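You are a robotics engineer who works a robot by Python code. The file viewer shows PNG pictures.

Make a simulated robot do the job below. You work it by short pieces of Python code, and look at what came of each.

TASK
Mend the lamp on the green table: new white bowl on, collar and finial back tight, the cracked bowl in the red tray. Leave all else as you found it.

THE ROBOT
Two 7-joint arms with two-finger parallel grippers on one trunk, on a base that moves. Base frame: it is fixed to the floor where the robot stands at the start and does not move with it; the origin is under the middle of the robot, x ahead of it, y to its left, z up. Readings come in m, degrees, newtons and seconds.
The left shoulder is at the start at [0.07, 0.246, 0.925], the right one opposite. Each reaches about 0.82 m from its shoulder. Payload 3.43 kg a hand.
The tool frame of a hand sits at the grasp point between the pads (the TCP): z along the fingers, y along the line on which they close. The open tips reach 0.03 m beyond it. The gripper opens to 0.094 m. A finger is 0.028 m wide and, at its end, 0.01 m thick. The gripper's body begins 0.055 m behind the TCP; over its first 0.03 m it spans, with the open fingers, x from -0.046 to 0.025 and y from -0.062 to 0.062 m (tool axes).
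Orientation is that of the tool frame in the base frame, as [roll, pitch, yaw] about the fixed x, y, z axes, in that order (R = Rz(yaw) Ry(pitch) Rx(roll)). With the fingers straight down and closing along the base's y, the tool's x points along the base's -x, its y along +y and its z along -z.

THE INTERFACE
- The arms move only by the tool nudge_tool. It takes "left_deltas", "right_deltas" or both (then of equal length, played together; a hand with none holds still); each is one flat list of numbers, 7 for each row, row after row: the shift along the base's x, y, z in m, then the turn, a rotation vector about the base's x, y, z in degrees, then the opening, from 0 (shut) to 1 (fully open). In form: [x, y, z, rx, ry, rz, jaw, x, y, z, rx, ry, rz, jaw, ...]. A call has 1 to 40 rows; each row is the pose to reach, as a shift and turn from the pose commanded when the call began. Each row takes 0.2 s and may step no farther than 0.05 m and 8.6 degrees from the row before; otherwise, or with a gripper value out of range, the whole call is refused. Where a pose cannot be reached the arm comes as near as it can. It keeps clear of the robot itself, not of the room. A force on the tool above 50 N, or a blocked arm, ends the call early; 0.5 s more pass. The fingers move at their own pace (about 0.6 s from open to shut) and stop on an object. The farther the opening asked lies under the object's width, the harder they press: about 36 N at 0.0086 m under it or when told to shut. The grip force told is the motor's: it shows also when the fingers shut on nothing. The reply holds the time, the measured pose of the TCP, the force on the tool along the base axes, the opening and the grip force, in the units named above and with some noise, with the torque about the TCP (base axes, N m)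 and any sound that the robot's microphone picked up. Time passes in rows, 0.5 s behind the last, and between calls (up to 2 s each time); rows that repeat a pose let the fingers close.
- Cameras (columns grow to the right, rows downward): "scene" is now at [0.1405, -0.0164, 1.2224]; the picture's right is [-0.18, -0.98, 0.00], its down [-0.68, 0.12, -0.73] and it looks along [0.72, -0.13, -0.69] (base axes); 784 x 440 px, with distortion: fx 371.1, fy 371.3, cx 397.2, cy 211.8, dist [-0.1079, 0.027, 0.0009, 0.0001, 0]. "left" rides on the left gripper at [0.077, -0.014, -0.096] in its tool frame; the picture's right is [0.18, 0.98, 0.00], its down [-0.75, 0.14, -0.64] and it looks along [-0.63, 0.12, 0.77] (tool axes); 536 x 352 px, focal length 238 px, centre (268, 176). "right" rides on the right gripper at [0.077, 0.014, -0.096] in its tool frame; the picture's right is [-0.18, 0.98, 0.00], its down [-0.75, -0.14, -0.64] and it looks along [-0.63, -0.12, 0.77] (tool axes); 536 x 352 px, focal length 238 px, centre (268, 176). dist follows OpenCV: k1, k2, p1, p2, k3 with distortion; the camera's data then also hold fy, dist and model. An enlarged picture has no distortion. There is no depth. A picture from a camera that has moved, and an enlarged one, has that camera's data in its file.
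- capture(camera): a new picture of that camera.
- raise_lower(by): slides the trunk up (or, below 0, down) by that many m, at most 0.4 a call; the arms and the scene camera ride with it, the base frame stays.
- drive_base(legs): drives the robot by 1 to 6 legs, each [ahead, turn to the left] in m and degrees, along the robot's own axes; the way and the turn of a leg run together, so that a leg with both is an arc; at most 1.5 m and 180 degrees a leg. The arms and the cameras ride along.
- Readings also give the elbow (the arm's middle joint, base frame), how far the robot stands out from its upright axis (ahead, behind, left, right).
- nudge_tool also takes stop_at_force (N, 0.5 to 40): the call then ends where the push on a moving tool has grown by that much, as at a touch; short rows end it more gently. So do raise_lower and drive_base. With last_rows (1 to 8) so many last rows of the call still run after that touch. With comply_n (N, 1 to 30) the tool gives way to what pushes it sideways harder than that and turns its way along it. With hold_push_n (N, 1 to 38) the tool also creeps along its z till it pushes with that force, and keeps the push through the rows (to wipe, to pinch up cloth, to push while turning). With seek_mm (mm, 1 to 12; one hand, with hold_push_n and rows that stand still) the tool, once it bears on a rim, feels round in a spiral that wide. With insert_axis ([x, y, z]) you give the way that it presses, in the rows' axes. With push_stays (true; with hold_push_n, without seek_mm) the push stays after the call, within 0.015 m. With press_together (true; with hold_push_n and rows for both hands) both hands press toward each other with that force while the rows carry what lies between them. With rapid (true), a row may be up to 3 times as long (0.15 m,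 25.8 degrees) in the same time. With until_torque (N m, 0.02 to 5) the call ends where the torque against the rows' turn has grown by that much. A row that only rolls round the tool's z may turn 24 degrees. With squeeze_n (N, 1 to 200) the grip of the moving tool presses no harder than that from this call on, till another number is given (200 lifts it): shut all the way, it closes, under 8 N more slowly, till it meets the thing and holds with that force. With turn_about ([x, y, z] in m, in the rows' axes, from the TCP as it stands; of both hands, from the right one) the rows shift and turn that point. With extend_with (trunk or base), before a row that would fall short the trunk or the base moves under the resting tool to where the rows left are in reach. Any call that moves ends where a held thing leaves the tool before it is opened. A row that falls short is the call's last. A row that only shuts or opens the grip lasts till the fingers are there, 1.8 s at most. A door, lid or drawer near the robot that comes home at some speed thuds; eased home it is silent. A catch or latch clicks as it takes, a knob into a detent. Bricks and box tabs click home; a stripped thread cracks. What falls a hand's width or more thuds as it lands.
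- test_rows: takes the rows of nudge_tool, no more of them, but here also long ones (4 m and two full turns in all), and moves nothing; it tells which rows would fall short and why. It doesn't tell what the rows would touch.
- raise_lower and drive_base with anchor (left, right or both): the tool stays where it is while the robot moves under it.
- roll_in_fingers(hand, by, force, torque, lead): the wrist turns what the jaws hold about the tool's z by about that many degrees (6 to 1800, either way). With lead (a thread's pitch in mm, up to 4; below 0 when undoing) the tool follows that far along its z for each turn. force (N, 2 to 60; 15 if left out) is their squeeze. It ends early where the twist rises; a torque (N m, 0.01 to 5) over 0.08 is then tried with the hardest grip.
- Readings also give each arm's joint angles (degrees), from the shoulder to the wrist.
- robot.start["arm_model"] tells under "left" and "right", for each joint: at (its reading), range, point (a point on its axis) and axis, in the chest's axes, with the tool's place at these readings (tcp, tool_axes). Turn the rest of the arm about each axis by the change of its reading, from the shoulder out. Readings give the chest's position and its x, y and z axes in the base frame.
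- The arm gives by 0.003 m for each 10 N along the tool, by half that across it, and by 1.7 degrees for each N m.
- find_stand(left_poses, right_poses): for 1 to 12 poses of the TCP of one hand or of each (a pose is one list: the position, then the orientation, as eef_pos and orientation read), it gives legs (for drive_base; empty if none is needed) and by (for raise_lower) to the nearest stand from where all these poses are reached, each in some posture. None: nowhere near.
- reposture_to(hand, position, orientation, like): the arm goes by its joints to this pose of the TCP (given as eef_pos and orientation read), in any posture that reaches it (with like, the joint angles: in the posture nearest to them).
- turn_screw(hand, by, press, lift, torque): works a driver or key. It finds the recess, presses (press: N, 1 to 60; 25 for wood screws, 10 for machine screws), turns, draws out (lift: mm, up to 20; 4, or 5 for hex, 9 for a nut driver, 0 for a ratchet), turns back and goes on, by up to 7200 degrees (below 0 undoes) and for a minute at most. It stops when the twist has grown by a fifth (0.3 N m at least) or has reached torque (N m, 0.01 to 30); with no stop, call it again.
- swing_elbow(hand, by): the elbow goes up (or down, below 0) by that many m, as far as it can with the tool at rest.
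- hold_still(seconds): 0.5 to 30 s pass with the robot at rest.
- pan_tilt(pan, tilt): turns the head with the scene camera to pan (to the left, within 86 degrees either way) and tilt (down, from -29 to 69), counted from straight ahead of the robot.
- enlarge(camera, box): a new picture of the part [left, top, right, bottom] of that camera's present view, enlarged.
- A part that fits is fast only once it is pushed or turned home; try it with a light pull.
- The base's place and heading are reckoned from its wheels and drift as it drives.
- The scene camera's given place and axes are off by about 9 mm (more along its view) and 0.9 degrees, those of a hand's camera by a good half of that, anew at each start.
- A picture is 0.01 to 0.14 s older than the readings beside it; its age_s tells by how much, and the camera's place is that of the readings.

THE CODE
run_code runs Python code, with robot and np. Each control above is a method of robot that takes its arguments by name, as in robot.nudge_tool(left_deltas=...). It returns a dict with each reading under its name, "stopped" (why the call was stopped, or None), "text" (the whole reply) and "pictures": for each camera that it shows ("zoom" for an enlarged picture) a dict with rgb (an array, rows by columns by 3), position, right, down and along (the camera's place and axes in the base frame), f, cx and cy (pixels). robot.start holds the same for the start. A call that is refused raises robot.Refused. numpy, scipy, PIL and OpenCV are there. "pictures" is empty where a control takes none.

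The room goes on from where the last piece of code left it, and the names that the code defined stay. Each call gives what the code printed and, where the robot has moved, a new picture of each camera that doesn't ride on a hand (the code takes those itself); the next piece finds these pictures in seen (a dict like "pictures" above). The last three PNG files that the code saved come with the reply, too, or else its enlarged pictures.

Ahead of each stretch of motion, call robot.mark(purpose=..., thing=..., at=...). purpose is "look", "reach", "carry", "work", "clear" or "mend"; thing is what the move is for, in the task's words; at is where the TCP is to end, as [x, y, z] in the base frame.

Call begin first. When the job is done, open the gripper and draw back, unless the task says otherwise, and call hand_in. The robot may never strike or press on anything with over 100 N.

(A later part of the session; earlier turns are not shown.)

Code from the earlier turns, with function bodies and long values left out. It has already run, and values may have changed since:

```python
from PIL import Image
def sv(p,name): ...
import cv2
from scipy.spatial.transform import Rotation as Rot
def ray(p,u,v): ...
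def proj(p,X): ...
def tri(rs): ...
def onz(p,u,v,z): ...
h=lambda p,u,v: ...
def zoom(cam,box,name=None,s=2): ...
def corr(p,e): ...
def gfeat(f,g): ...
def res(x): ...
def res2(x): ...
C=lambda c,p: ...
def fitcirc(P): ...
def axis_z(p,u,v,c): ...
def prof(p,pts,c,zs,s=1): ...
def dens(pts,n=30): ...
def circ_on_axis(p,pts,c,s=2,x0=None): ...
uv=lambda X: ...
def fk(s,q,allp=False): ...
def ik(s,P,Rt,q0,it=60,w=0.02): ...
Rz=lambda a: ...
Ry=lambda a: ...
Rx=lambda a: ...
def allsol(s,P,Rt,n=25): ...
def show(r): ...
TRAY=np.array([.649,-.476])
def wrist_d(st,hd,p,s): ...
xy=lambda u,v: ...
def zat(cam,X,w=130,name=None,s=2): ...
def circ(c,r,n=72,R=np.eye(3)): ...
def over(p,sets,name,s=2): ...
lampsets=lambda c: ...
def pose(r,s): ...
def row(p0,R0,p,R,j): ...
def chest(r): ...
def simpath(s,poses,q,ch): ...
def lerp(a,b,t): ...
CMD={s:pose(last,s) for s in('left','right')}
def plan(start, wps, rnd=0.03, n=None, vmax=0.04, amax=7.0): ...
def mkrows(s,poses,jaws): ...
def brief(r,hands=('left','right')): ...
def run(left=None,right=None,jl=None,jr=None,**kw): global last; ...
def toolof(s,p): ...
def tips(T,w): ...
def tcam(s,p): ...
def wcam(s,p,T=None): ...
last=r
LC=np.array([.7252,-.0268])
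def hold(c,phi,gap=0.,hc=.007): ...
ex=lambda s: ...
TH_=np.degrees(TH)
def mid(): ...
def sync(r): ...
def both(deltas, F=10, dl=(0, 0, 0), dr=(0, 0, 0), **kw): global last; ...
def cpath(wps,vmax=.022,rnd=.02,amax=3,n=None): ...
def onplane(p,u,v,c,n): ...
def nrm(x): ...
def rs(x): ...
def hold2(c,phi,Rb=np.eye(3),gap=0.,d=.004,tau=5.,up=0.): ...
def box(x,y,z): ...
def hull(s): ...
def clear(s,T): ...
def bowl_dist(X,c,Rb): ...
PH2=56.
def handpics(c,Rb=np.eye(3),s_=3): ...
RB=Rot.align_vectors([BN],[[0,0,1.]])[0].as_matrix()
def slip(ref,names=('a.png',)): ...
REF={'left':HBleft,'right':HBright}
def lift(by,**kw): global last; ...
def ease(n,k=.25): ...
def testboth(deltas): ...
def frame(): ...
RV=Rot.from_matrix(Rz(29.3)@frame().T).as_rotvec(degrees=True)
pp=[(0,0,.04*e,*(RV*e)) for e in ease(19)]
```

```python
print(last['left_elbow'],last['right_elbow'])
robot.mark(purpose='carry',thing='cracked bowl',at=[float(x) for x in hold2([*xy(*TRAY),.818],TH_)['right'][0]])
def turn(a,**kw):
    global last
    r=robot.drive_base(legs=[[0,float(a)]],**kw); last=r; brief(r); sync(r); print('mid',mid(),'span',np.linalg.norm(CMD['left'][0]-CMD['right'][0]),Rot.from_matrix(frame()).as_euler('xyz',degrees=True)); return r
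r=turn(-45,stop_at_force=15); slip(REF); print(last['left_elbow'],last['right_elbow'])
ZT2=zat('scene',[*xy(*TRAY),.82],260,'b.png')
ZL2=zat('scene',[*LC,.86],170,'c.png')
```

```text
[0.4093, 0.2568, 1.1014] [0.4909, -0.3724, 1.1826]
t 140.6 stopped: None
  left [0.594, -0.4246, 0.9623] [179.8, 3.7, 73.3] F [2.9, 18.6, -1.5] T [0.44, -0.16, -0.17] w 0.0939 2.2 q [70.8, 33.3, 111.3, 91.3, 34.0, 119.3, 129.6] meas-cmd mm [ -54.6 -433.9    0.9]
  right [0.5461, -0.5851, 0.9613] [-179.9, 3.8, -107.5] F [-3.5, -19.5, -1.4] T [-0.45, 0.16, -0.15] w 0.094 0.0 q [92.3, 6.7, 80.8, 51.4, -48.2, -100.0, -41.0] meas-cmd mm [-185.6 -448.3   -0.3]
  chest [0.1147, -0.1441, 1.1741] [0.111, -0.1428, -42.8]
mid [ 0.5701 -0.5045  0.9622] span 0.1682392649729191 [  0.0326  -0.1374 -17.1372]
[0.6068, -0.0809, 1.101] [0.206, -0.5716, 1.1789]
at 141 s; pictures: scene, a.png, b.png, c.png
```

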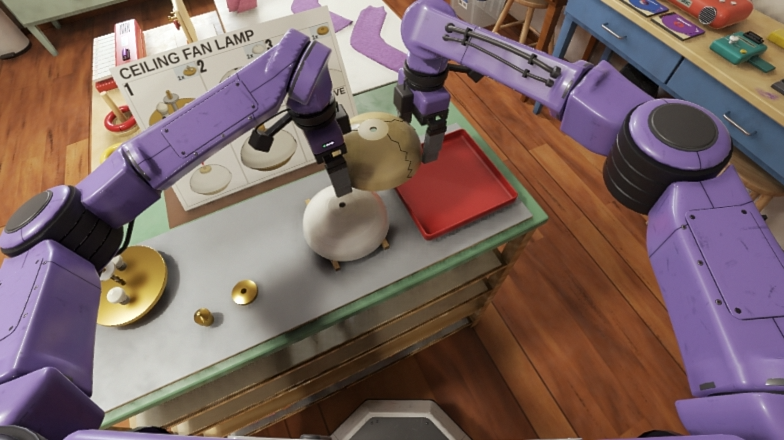

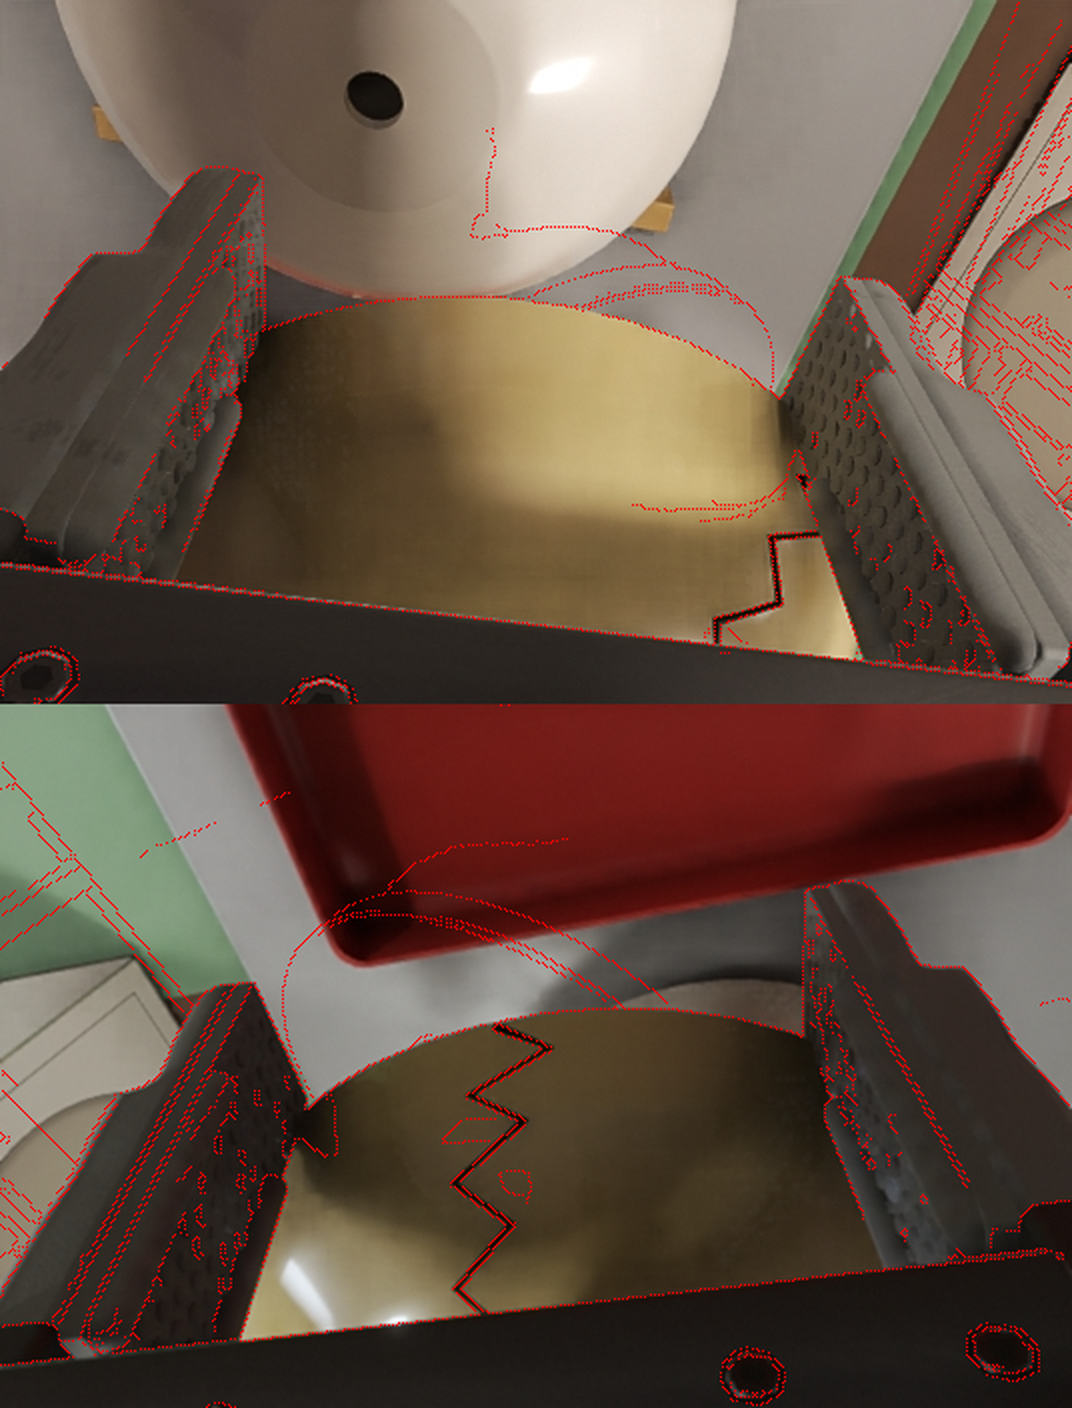

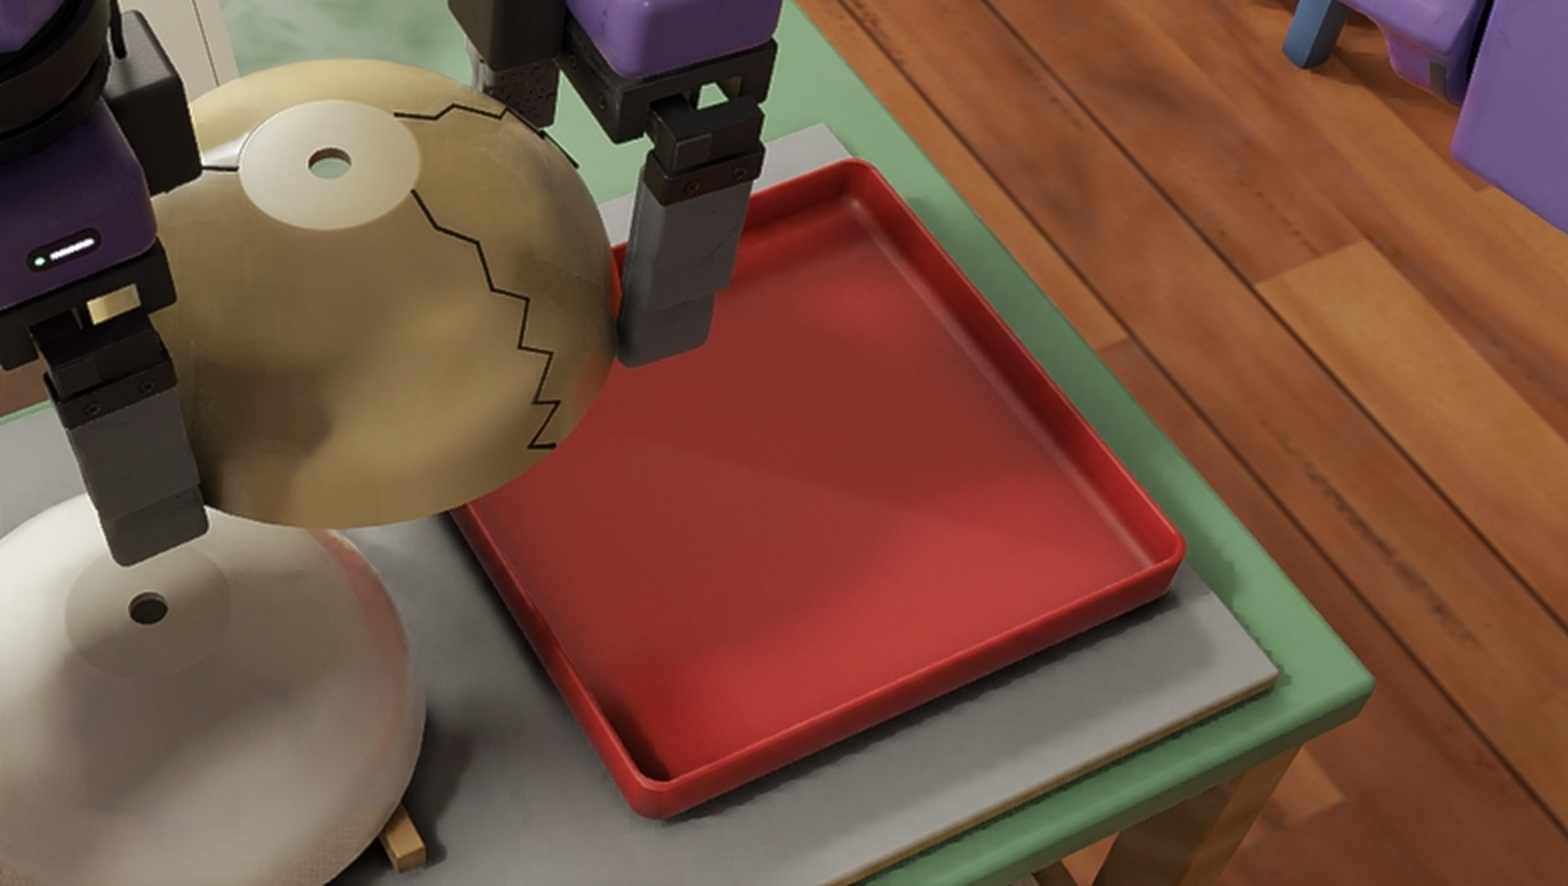

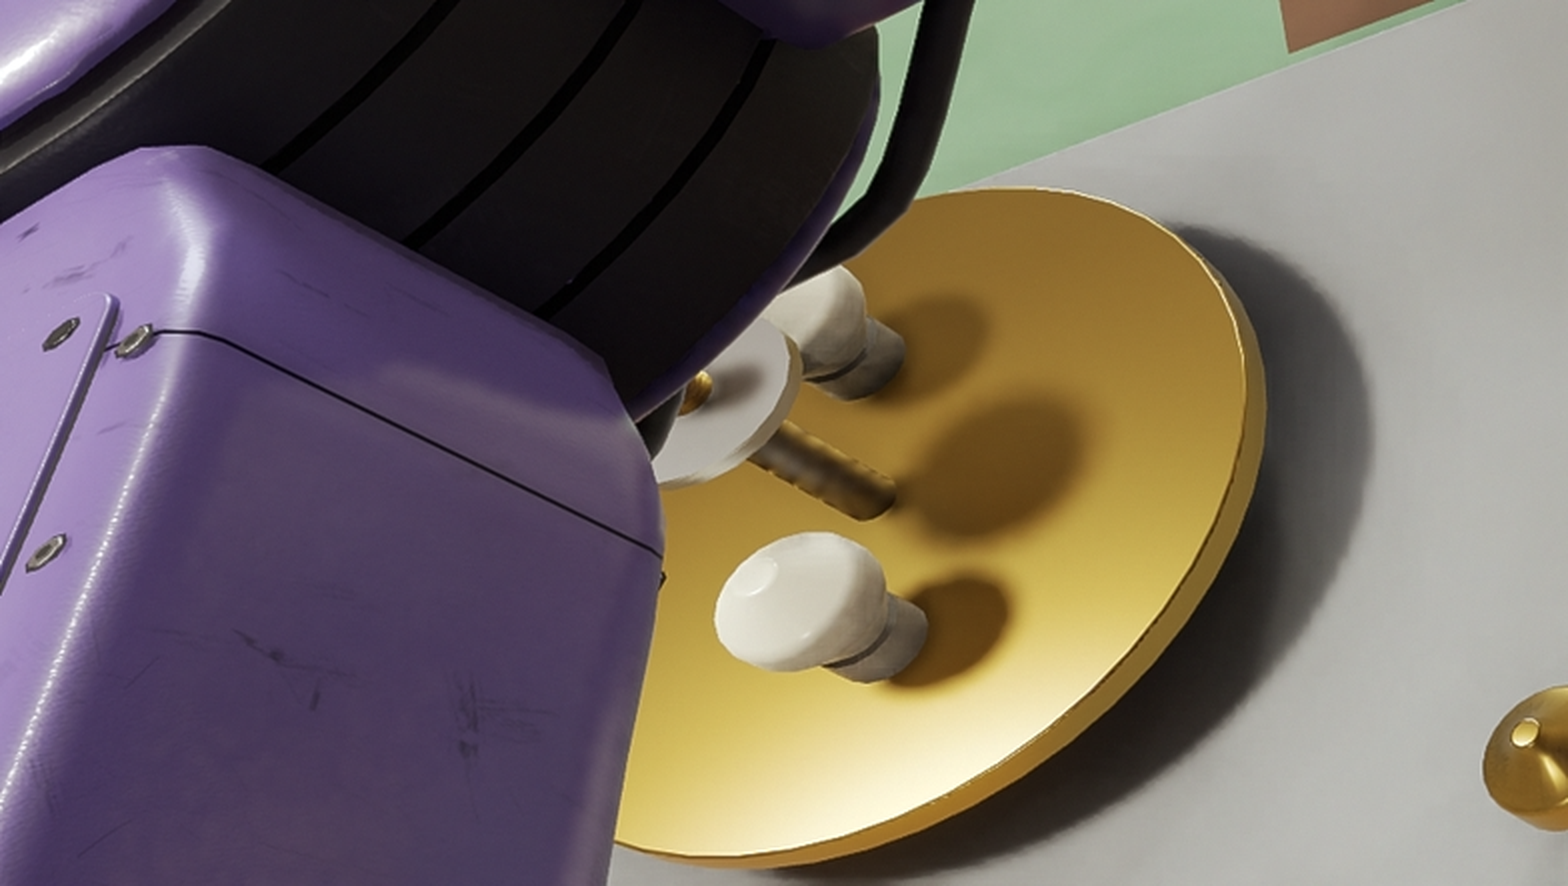

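```python
zt_=.831
e={k:[uv(onz(ZT2,u/2,v/2,zt_)) for u,v in P] for k,P in dict(near=[(700,766),(1140,574)],right=[(890,188),(1170,521)],left=[(480,522),(630,762)],far=[(620,246),(840,163)]).items()}
print(e)
print([uv(onz(HBright,u/2,v/2,zt_)) for u,v in [(400,255),(1000,145),(234,10),(327,225)]])
Wn=tri([h(ZT2,148,608),h(HBleft,374,100)]); print('white hole',Wn,onz(ZT2,74,304,.8795),onz(HBleft,187,50,.8795))
print('held hole',onz(ZT2,330/2,163/2,mid()[2]-.025+.0595),mid())
TC=np.array([(np.mean([p[0] for p in e['near']])+np.mean([p[0] for p in e['far']]))/2,(np.mean([p[1] for p in e['left']])+np.mean([p[1] for p in e['right']]))/2])
dd=e['near'][0]-e['near'][1]; ty=TH_+np.degrees(np.arctan2(-dd[0],dd[1])); print(TC,xy(*TC),ty)
d=xy(*TC)-mid()[:2]; dy=ty-Rot.from_matrix(frame()).as_euler('xyz',degrees=True)[2]
pp=cpath([(d[0]*.85,d[1]*.85,-.03,dy),(d[0],d[1],-.06,dy)],vmax=.006,n=36,rnd=.01)
print(d,dy); ok=testboth(pp+[(d[0],d[1],-.12,dy)])
```

```text
{'near': [array([ 0.5433, -0.3844]), array([ 0.5408, -0.5553])], 'right': [array([ 0.7319, -0.5777]), array([ 0.5543, -0.5779])], 'left': [array([ 0.6617, -0.3651]), array([ 0.5548, -0.365 ])], 'far': [array([ 0.7525, -0.4705]), array([ 0.752 , -0.5676])]}
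[array([ 0.7387, -0.3646]), array([ 0.5594, -0.363 ]), array([ 0.7565, -0.4436]), array([ 0.757 , -0.3797])]
white hole (array([ 0.558 , -0.41  ,  0.8775]), array([0.0002, 0.0002])) [ 0.5568 -0.4096  0.8795] [ 0.5585 -0.4089  0.8795]
held hole [ 0.5695 -0.5035  0.9967] [ 0.5701 -0.5045  0.9622]
[ 0.6471 -0.4714] [ 0.4942 -0.6299] -16.657298704455098
[-0.0759 -0.1254] 0.47986753743704824
every row is in reach
at 141 s; pictures: scene
```

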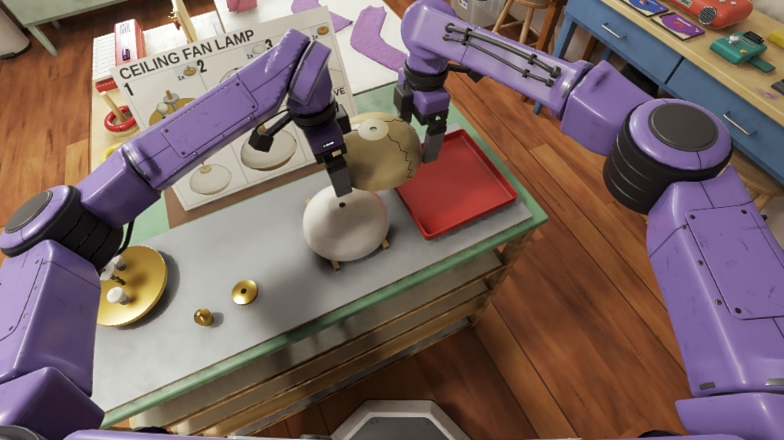

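```python
TC=np.array([.649,-.471]); ty=TH_-.3
d=xy(*TC)-mid()[:2]; dy=ty-Rot.from_matrix(frame()).as_euler('xyz',degrees=True)[2]
pp=[(d[0]*e,d[1]*e,-.036*e*e,dy*e) for e in ease(34,.2)]
r=both(pp,F=18)
if np.linalg.norm(r['left_contact_force'])>12: r=lift(-.055)
slip(REF,('c.png',))
def traypts(z=.831,hw=.1065):
    t=np.linspace(-hw,hw,80); P=np.r_[np.c_[t,0*t+hw],np.c_[t,0*t-hw],np.c_[0*t+hw,t],np.c_[0*t-hw,t]]+TC
    return np.array([[*xy(*p),z] for p in P])
def foot(s,z):
    P=np.array([[x,y,.03] for x in np.linspace(-.014,.014,8) for y in (-.058,-.047,.047,.058)]); X=CMD[s][0]+P@CMD[s][1].T; X[:,2]=z; return X
over(HBleft,[traypts(),foot('left',.831)],'a.png'); over(HBright,[traypts(),foot('right',.831)],'b.png')
print([uv(x)[1]-TC[1] for x in foot('left',.83)[-4:]],[uv(x)[1]-TC[1] for x in foot('right',.83)[-4:]],last['left_elbow'])
```

```text
t 147.8 stopped: None
  * left joints allow a turn about the tool's z of: [320.0, -60.0]
  * right joints allow a turn about the tool's z of: [260.0, -120.0]
  left [0.5184, -0.5481, 0.9257] [-180.0, 3.5, 74.0] F [1.2, 17.7, -2.1] T [0.44, -0.1, -0.25] w 0.0939 2.3 q [72.2, 5.6, 107.7, 64.0, 30.5, 112.8, 134.7] meas-cmd mm [ -75.3 -124.3  -36. ]
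  right [0.4728, -0.709, 0.9277] [-179.8, 3.9, -106.7] F [-1.7, -17.6, -1.1] T [-0.4, 0.1, -0.29] w 0.094 0.3 q [90.1, 20.5, 77.6, 51.1, -49.1, -95.9, -58.1] meas-cmd mm [ -73.6 -123.8  -34.9]
  chest [0.1147, -0.1441, 1.1741] [0.111, -0.1428, -42.8]
mid [ 0.4952 -0.6285  0.9268] span [ 0.0463  0.1614 -0.0022] 0.16790011917697373
t 149.1 stopped: None
  left [0.5178, -0.5492, 0.8713] [-180.0, 3.6, 74.1] F [2.3, 18.3, -1.6] T [0.5, -0.07, -0.15] w 0.0939 2.2 q [72.1, 5.5, 108.0, 63.9, 30.4, 112.8, 134.6] meas-cmd mm [ -0.5  -1.4 -54.3]
  right [0.4724, -0.7102, 0.8731] [-179.7, 3.9, -106.7] F [-2.5, -18.4, -1.3] T [-0.4, 0.09, -0.27] w 0.094 0.4 q [90.2, 20.4, 77.7, 50.8, -49.1, -96.0, -58.2] meas-cmd mm [  0.4  -1.  -54.8]
  chest [0.1158, -0.1431, 1.1203] [0.111, -0.1428, -42.8]
mid [ 0.4954 -0.6292  0.8722] span 0.1677304710383156
[np.float64(0.09659608000337239), np.float64(0.09657729463857517), np.float64(0.09641676515758041), np.float64(0.09639797979278314)] [np.float64(-0.09613221998388677), np.float64(-0.09595314837899604), np.float64(-0.09442290011902099), np.float64(-0.09424382851413027)] [0.5392, -0.199, 1.0394]
at 149 s; pictures: scene, c.png, a.png, b.png
```

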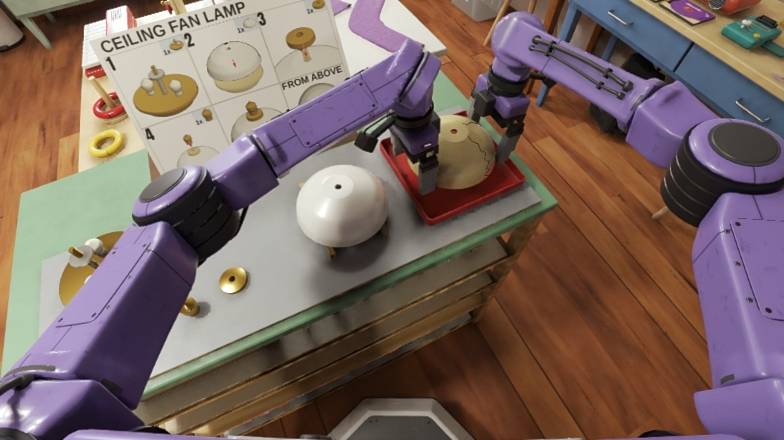

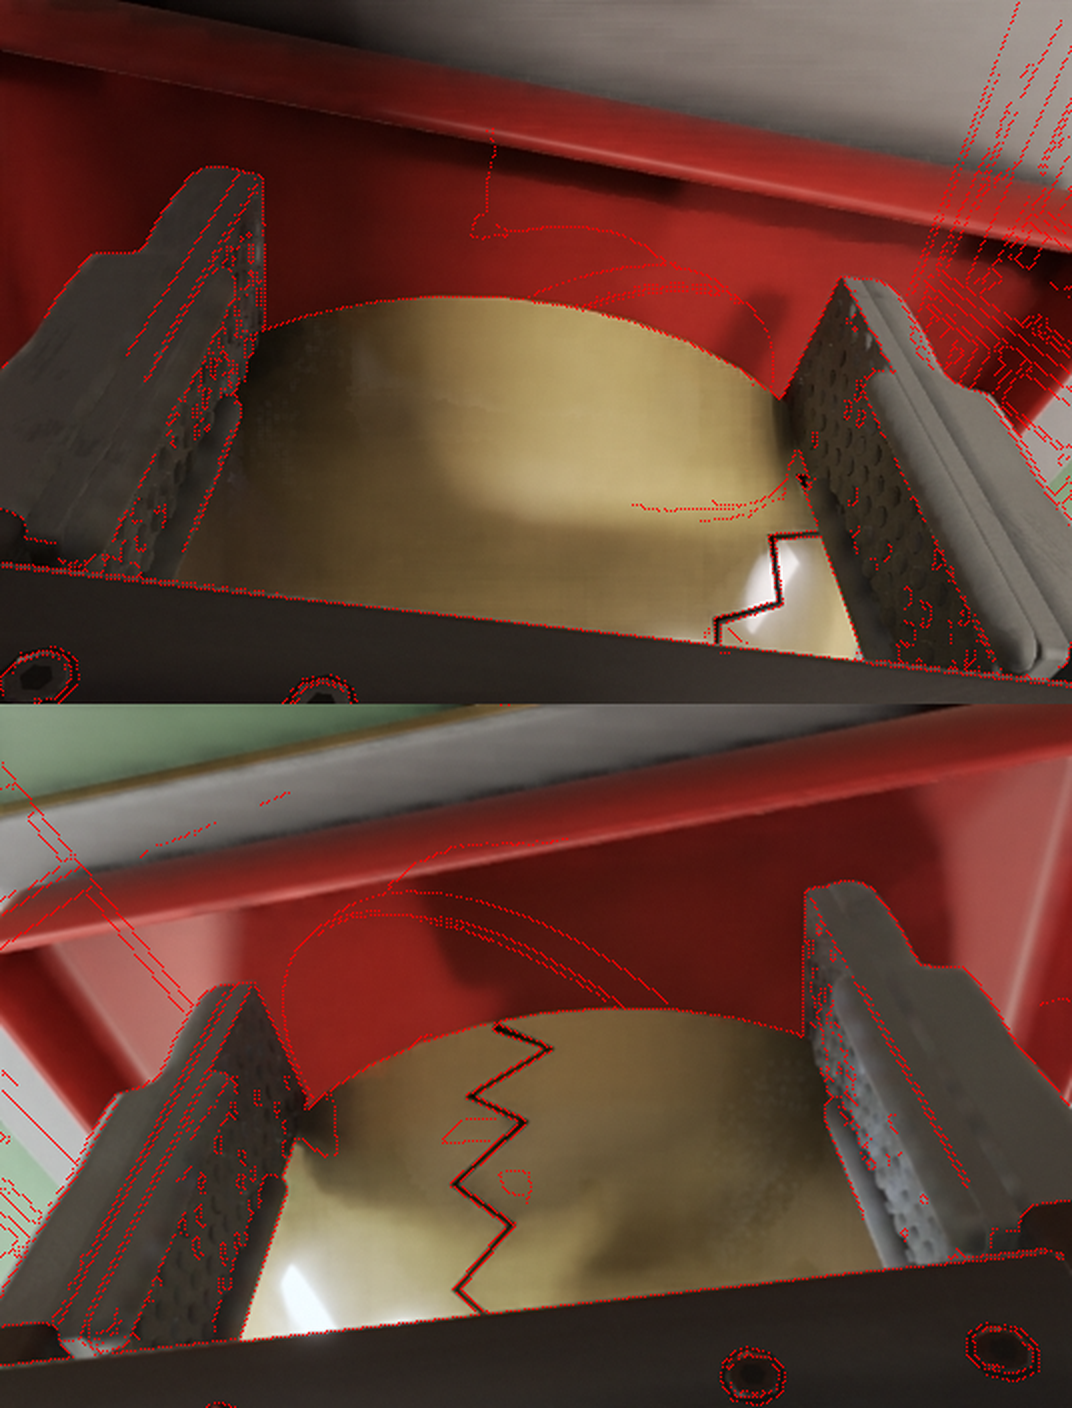

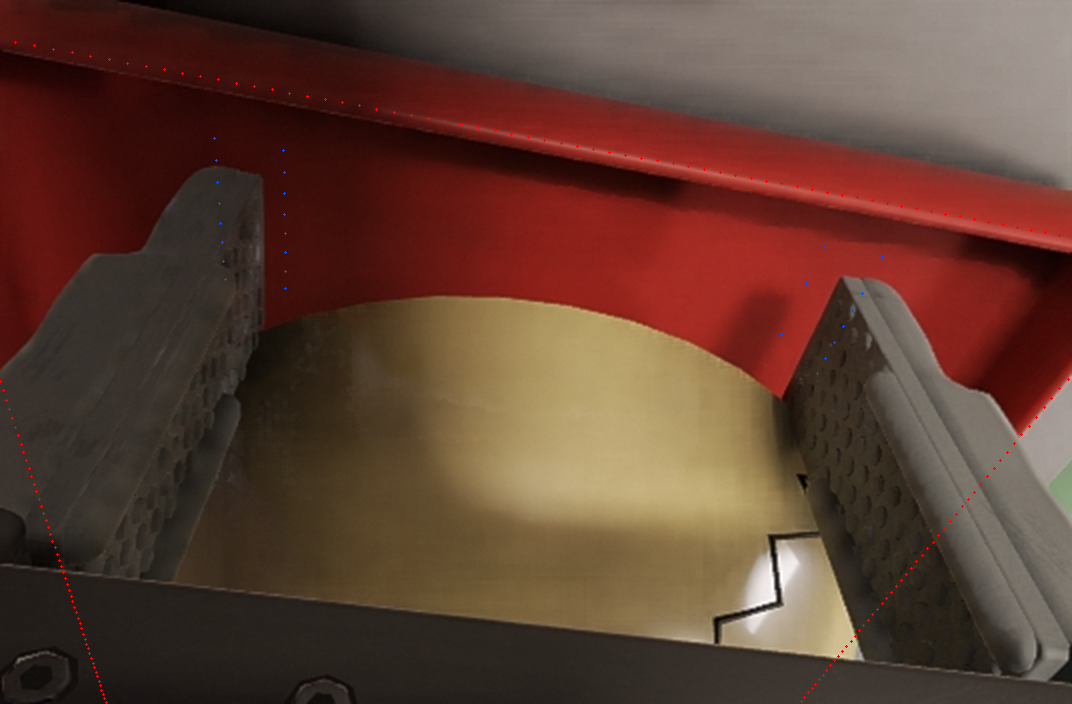

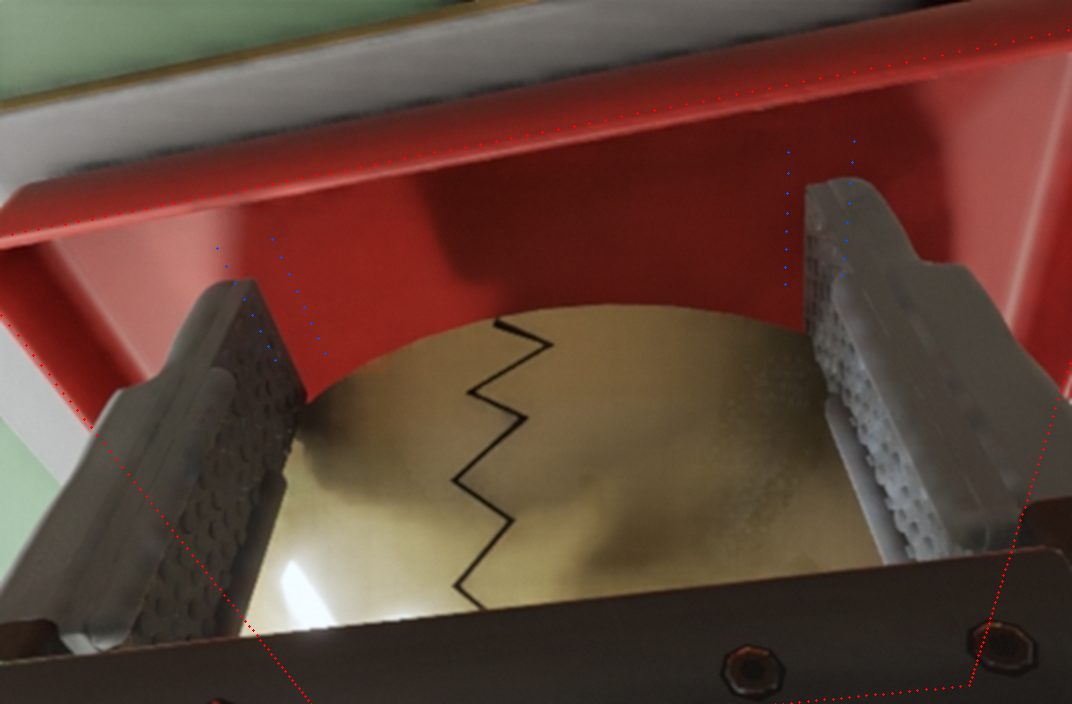

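```python
r=lift(-.029,stop_at_force=4)
slip(REF,('c.png',))
```

```text
t 151.4 stopped: None
  left [0.5193, -0.5482, 0.8445] [180.0, 3.6, 74.1] F [2.5, 16.8, 0.0] T [0.45, -0.04, -0.12] w 0.0939 2.4 q [72.0, 5.7, 108.0, 64.1, 30.4, 112.7, 134.7] meas-cmd mm [  1.4   0.2 -26.8]
  right [0.4731, -0.7104, 0.8435] [-179.6, 4.1, -106.7] F [-3.1, -17.5, -0.7] T [-0.4, 0.06, -0.27] w 0.094 0.1 q [89.9, 20.4, 77.9, 50.8, -49.3, -95.9, -58.3] meas-cmd mm [  0.3  -0.4 -29.6]
  chest [0.1152, -0.1428, 1.0922] [0.111, -0.1428, -42.8]
mid [ 0.4958 -0.6286  0.8441] span 0.16889863728056762
at 151 s; pictures: scene, c.png
```

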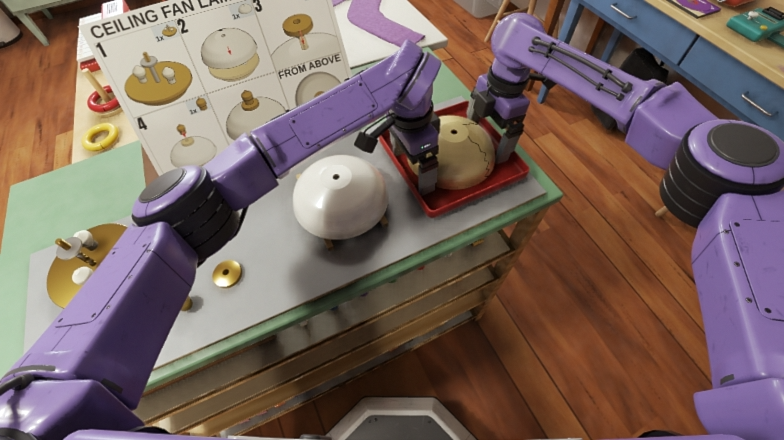

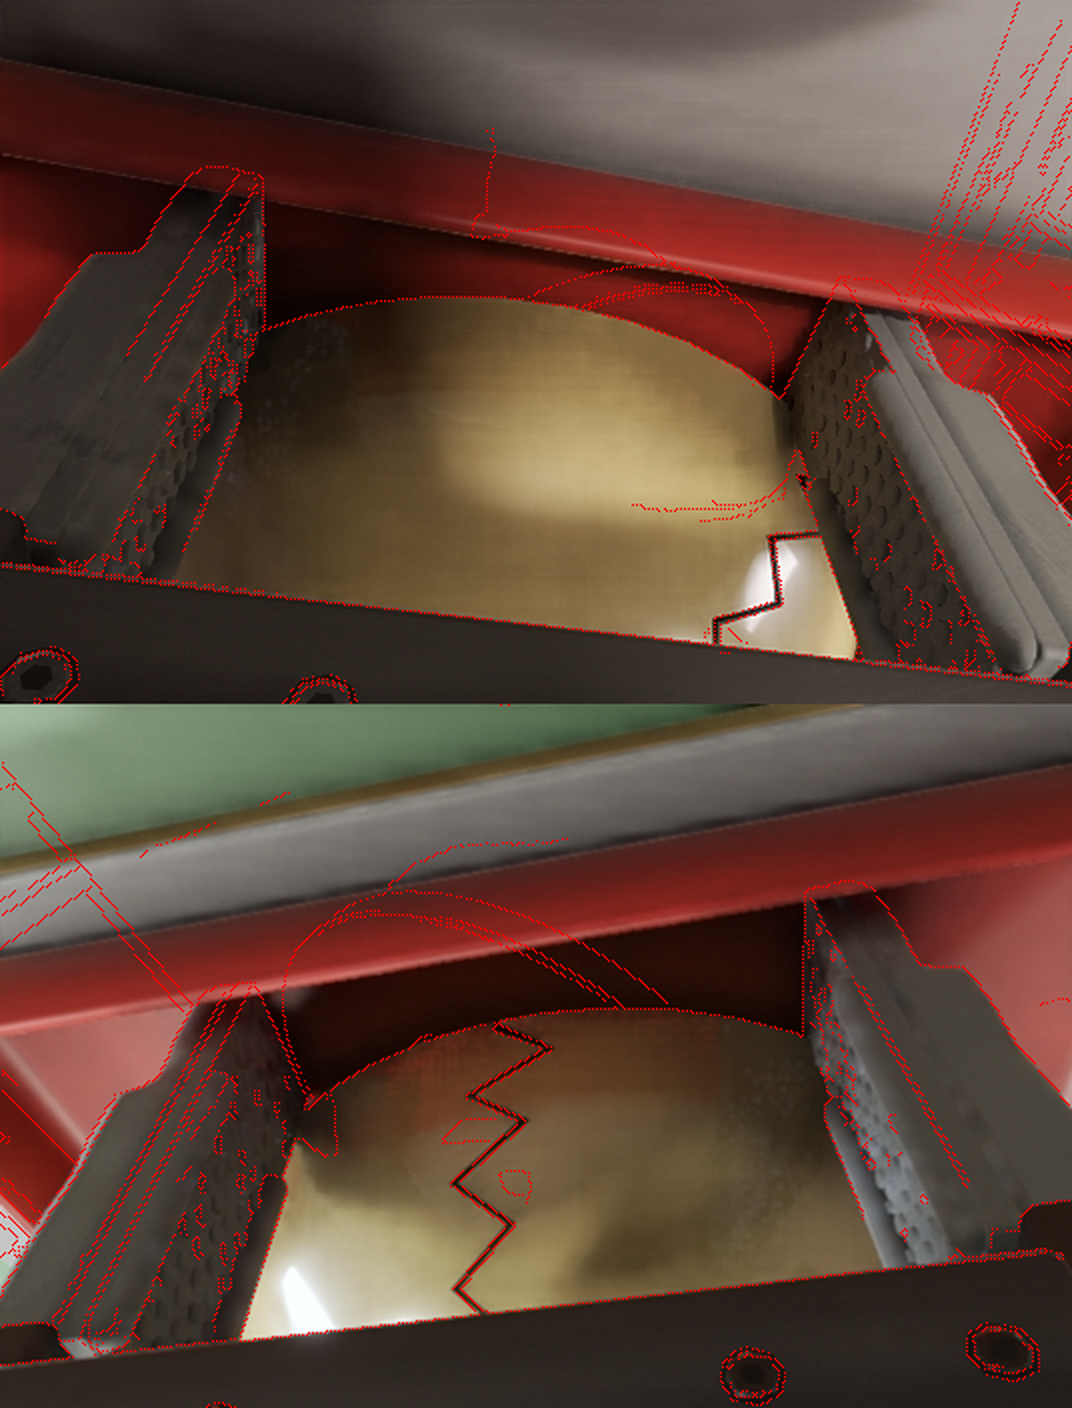

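```python
a=CMD['left'][0]-CMD['right'][0]; a[2]=0; a/=np.linalg.norm(a)
robot.mark(purpose='clear',thing='cracked bowl',at=[float(x) for x in CMD['right'][0]-a*.005+[0,0,.09]])
st=[.001,.002,.0027,.0034,.004,.0047,.0055,.0065]
l0,r0=CMD['left'],CMD['right']
r=run(left=[(l0[0]+a*s,l0[1]) for s in st],right=[(r0[0]-a*s,r0[1]) for s in st]); sync(r); print(mid(),np.linalg.norm(CMD['left'][0]-CMD['right'][0]))
slip(REF,('c.png',))
ZW=zat('scene',[.558,-.41,.85],170); over(ZW,[circ([.558,-.41,.8793],.0062,24),circ([.558,-.41,.8197],.085,200)],'b.png')
```

```text
t 153.3 stopped: None
  * left joints allow a turn about the tool's z of: [320.0, -70.0]
  * right joints allow a turn about the tool's z of: [260.0, -120.0]
  left [0.5186, -0.547, 0.845] [179.9, 4.6, 74.1] F [-1.1, 0.8, 0.7] T [0.1, 0.08, -0.02] w 0.0938 2.6 q [71.4, 6.6, 108.4, 65.8, 30.4, 112.0, 135.5] meas-cmd mm [-2.2 -5.8  0.9]
  right [0.4729, -0.7102, 0.8434] [-179.9, 4.7, -106.4] F [0.6, -3.0, 1.6] T [-0.07, 0.23, -0.09] w 0.094 0.1 q [89.7, 20.0, 78.0, 49.7, -48.4, -96.4, -59.2] meas-cmd mm [ 2.1  5.9 -0.7]
  chest [0.1148, -0.1425, 1.0922] [0.111, -0.1428, -42.8]
[ 0.4958 -0.6287  0.844 ] 0.17115663938872722
at 153 s; pictures: scene, c.png, b.png
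```

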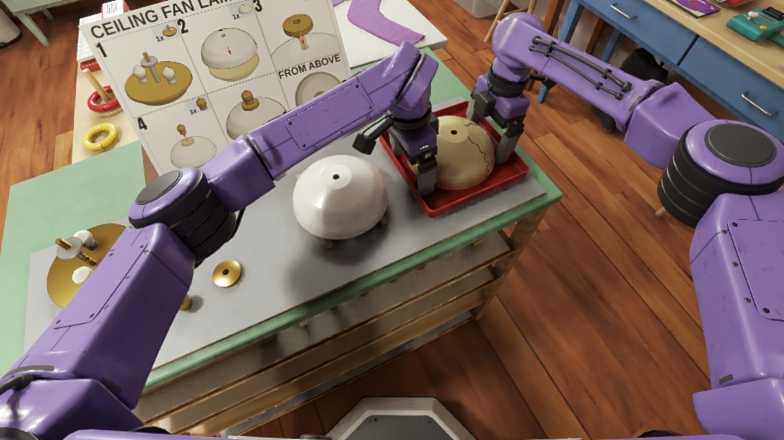

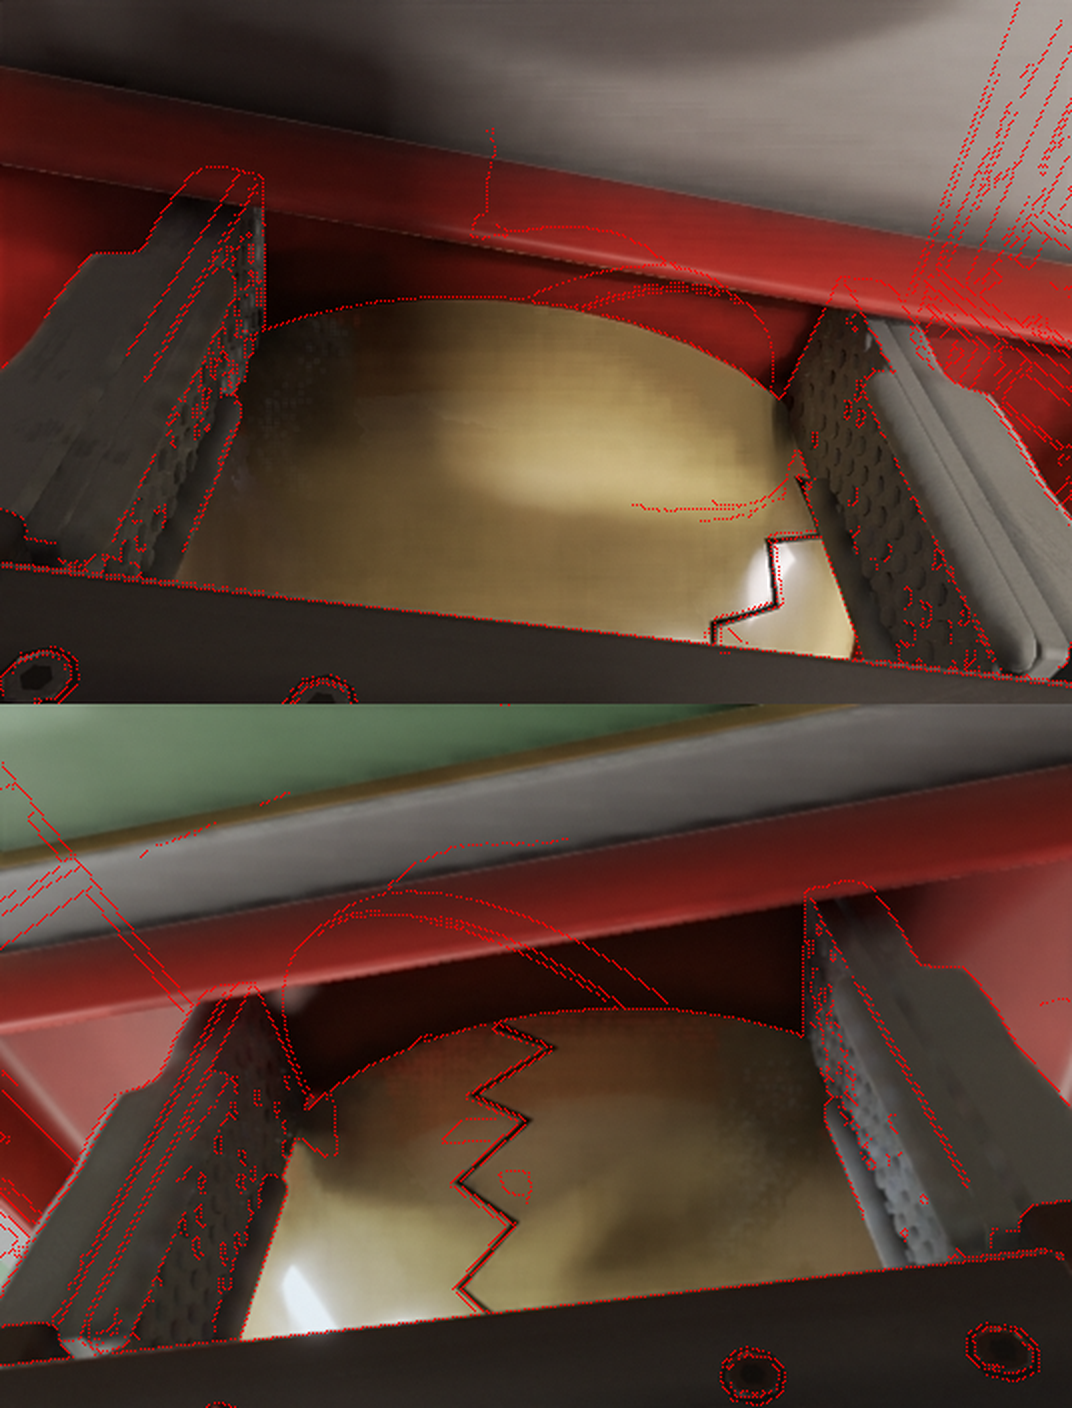

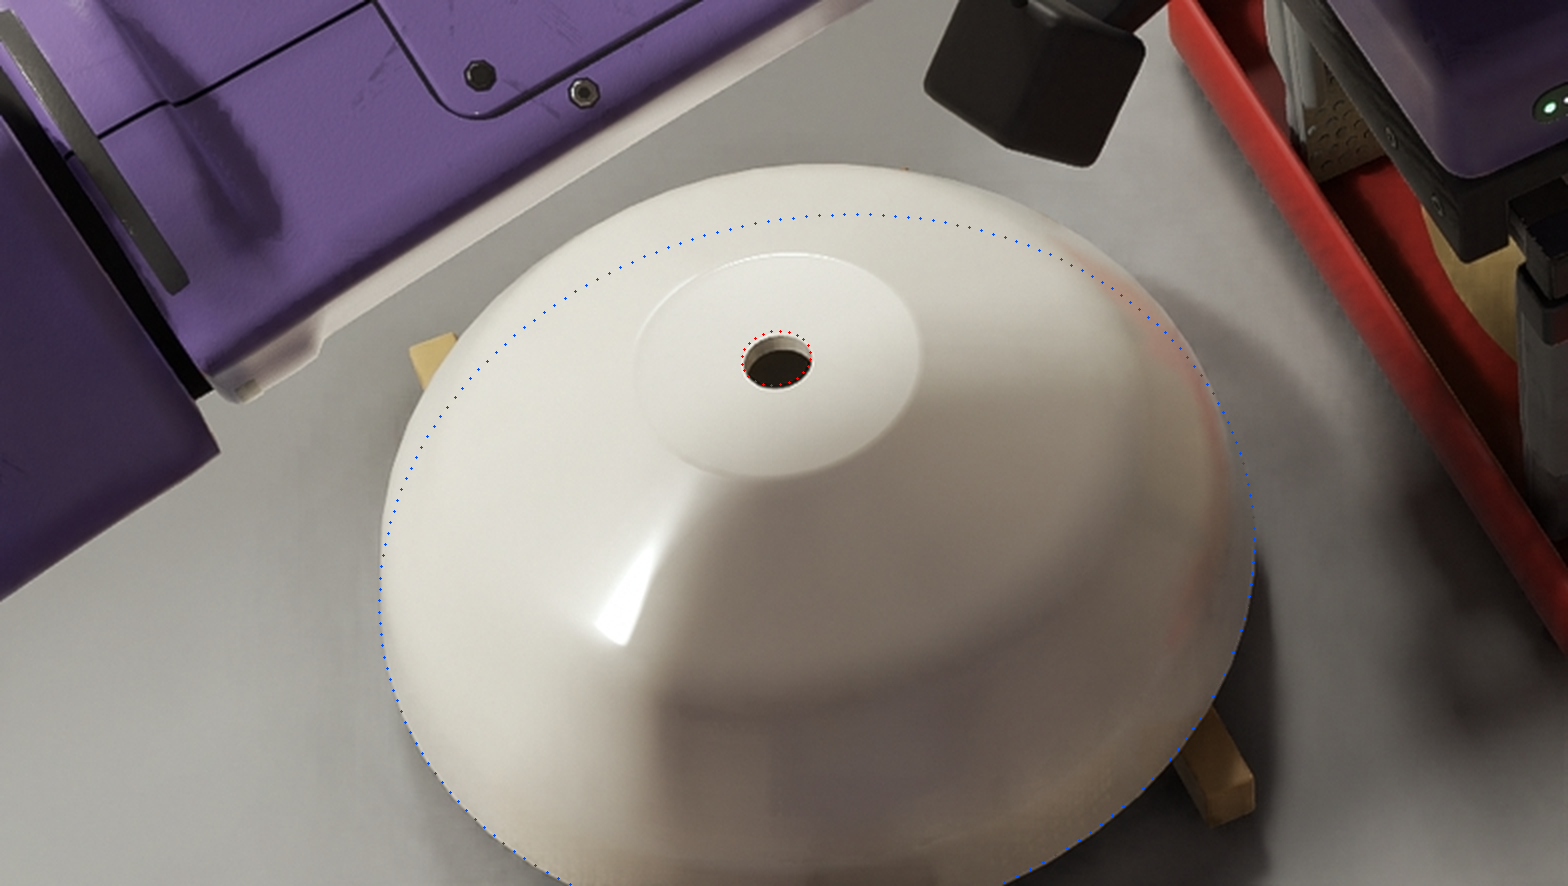

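```python
l0,r0=CMD['left'],CMD['right']
st=[(.0008,.0006),(.0016,.0012),(.0024,.0015),(.0032,.0017),(.0042,.002)]
r=run(left=[(l0[0]+a*s+[0,0,z],l0[1]) for s,z in st],right=[(r0[0]-a*s+[0,0,z],r0[1]) for s,z in st]); sync(r); print(mid(),np.linalg.norm(CMD['left'][0]-CMD['right'][0]))
slip(REF,('c.png',))
```

```text
t 154.7 stopped: None
  * left joints allow a turn about the tool's z of: [320.0, -70.0]
  * right joints allow a turn about the tool's z of: [260.0, -120.0]
  left [0.5209, -0.5432, 0.8454] [179.7, 4.8, 74.1] F [-0.9, 0.4, 0.3] T [0.01, -0.01, 0.01] w 0.0936 0.0 q [71.3, 7.7, 108.5, 67.3, 30.4, 112.2, 135.8] meas-cmd mm [ 0.6 -0.9 -0.9]
  right [0.4721, -0.7121, 0.8468] [180.0, 4.8, -105.8] F [-0.2, 0.5, 0.6] T [0.03, 0.01, -0.01] w 0.094 0.1 q [89.8, 19.9, 78.1, 49.1, -48.0, -96.8, -60.2] meas-cmd mm [0.8 2.9 1. ]
  chest [0.115, -0.1425, 1.0921] [0.111, -0.1428, -42.8]
[ 0.4964 -0.6269  0.8459] 0.17645868007337823
at 155 s; pictures: scene, c.png
```

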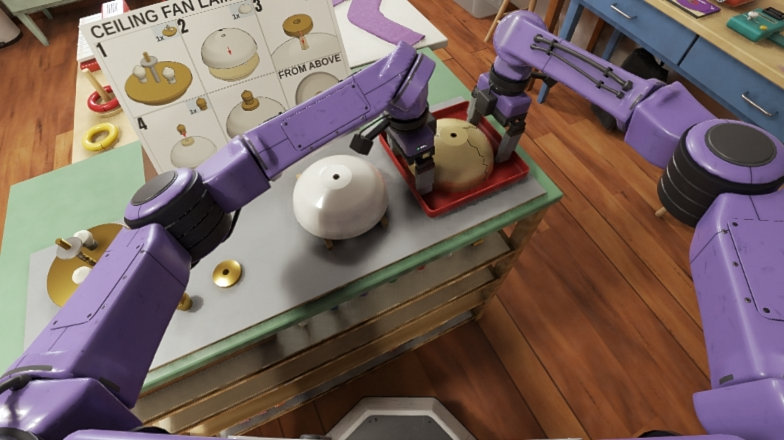

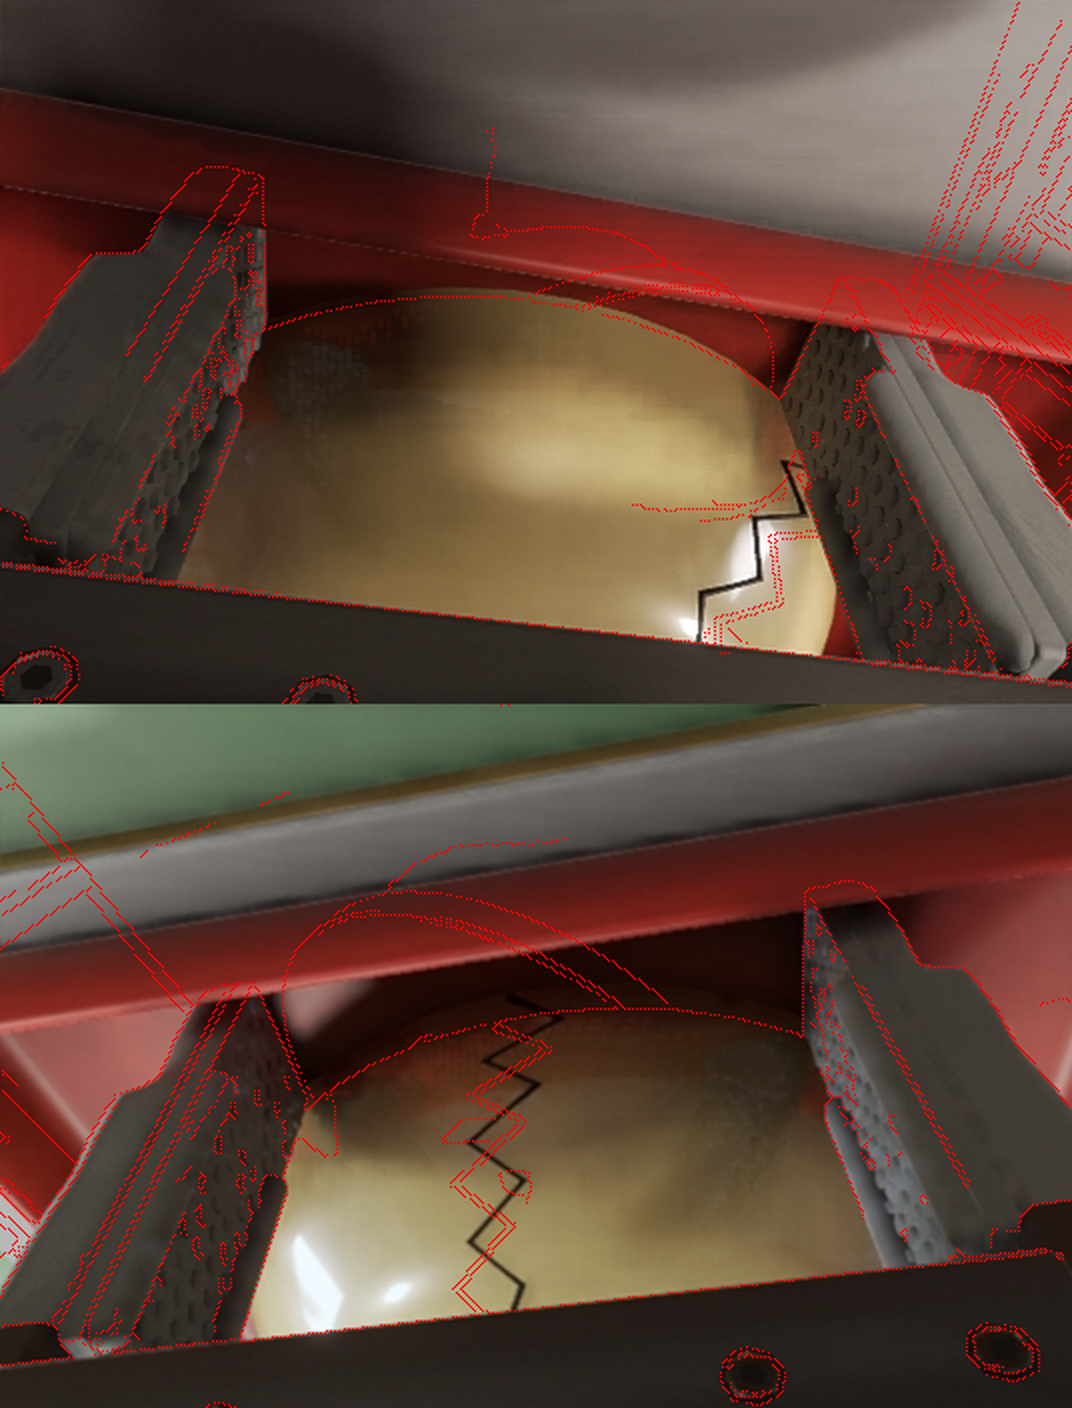

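```python
for z in (.83,.835): print('pan',z,fitcirc([onz(ZL2,u/2,v/2,z) for u,v in [(920,198),(1020,187),(1130,208),(1215,275),(1247,390),(1225,500),(1150,630),(1060,718),(940,800),(820,843),(700,857),(620,845)]]))
WC=np.array([.5580,-.4097]); ZWR=.8192; PH3=TH_-.3-4
CMD['right']=(CMD['right'][0],CMD['right'][1])
Gu=hold2([*WC,ZWR],PH3,gap=.008,up=.095); Gp=hold2([*WC,ZWR],PH3,gap=.007,up=.028)
pp={}
for s,sg in (('left',1),('right',-1)):
    p0,R0=CMD[s]
    first=[(p0+sg*a*.0007+[0,0,.003],R0),(p0+sg*a*.0012+[0,0,.009],R0)]
    pp[s]=first+plan(first[-1],[(np.r_[p0[:2]+sg*a[:2]*.004,.942],R0),Gu[s],Gp[s]],n=19,vmax=.03,rnd=.02)
t=robot.test_rows(left_deltas=mkrows('left',pp['left'],1),right_deltas=mkrows('right',pp['right'],1))['text']; print(t)
ch=chest(last); o=simpath('left',pp['left'],last['left_joint angles'],ch); print(np.round(o[-1][0]),ch[0]+ch[1]@fk('left',o[-1][0],True)[2][3])
if 'every row' in t:
    robot.mark(purpose='reach',thing='new white bowl',at=[float(x) for x in hold2([*WC,ZWR],PH3)['right'][0]])
    r=run(left=pp['left'],right=pp['right']); print(r['left_elbow'],r['right_elbow'])
    handpics([*WC,ZWR])
```

```text
pan 0.83 (array([ 0.7271, -0.0197,  0.0782]), np.float64(0.00047791138596858795))
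pan 0.835 (array([ 0.7229, -0.0214,  0.0776]), np.float64(0.0004739930910060558))
every row is in reach
[ 92.  56.  82. 113.  61.  95. 141.] [0.623  0.0264 1.0956]
t 159.3 stopped: None
  * left joints allow a turn about the tool's z of: [310.0, -70.0]
  * right joints allow a turn about the tool's z of: [240.0, -160.0]
  left [0.5903, -0.3224, 0.8729] [-179.8, 4.8, 70.1] F [-0.6, 0.0, 0.1] T [0.01, 0.03, -0.01] w 0.0936 0.1 q [64.3, 53.6, 114.5, 112.8, 40.2, 115.4, 130.0] meas-cmd mm [ 0.2 -0.2  1. ]
  right [0.5249, -0.4975, 0.8717] [-179.9, 5.2, -109.9] F [1.2, -0.3, 0.0] T [-0.05, -0.01, -0.01] w 0.094 0.1 q [96.9, 9.6, 75.1, 71.8, -48.1, -90.6, -27.1] meas-cmd mm [-1.  -0.3 -0.2]
  chest [0.1152, -0.1426, 1.0905] [0.111, -0.1428, -42.8]
[0.6114, 0.0239, 1.0166] [0.1945, -0.5818, 1.1183]
left [-1.1  2.1  1. ]
right [-0.8 -1.3  0.4]
at 159 s; pictures: scene, a.png, b.png
```

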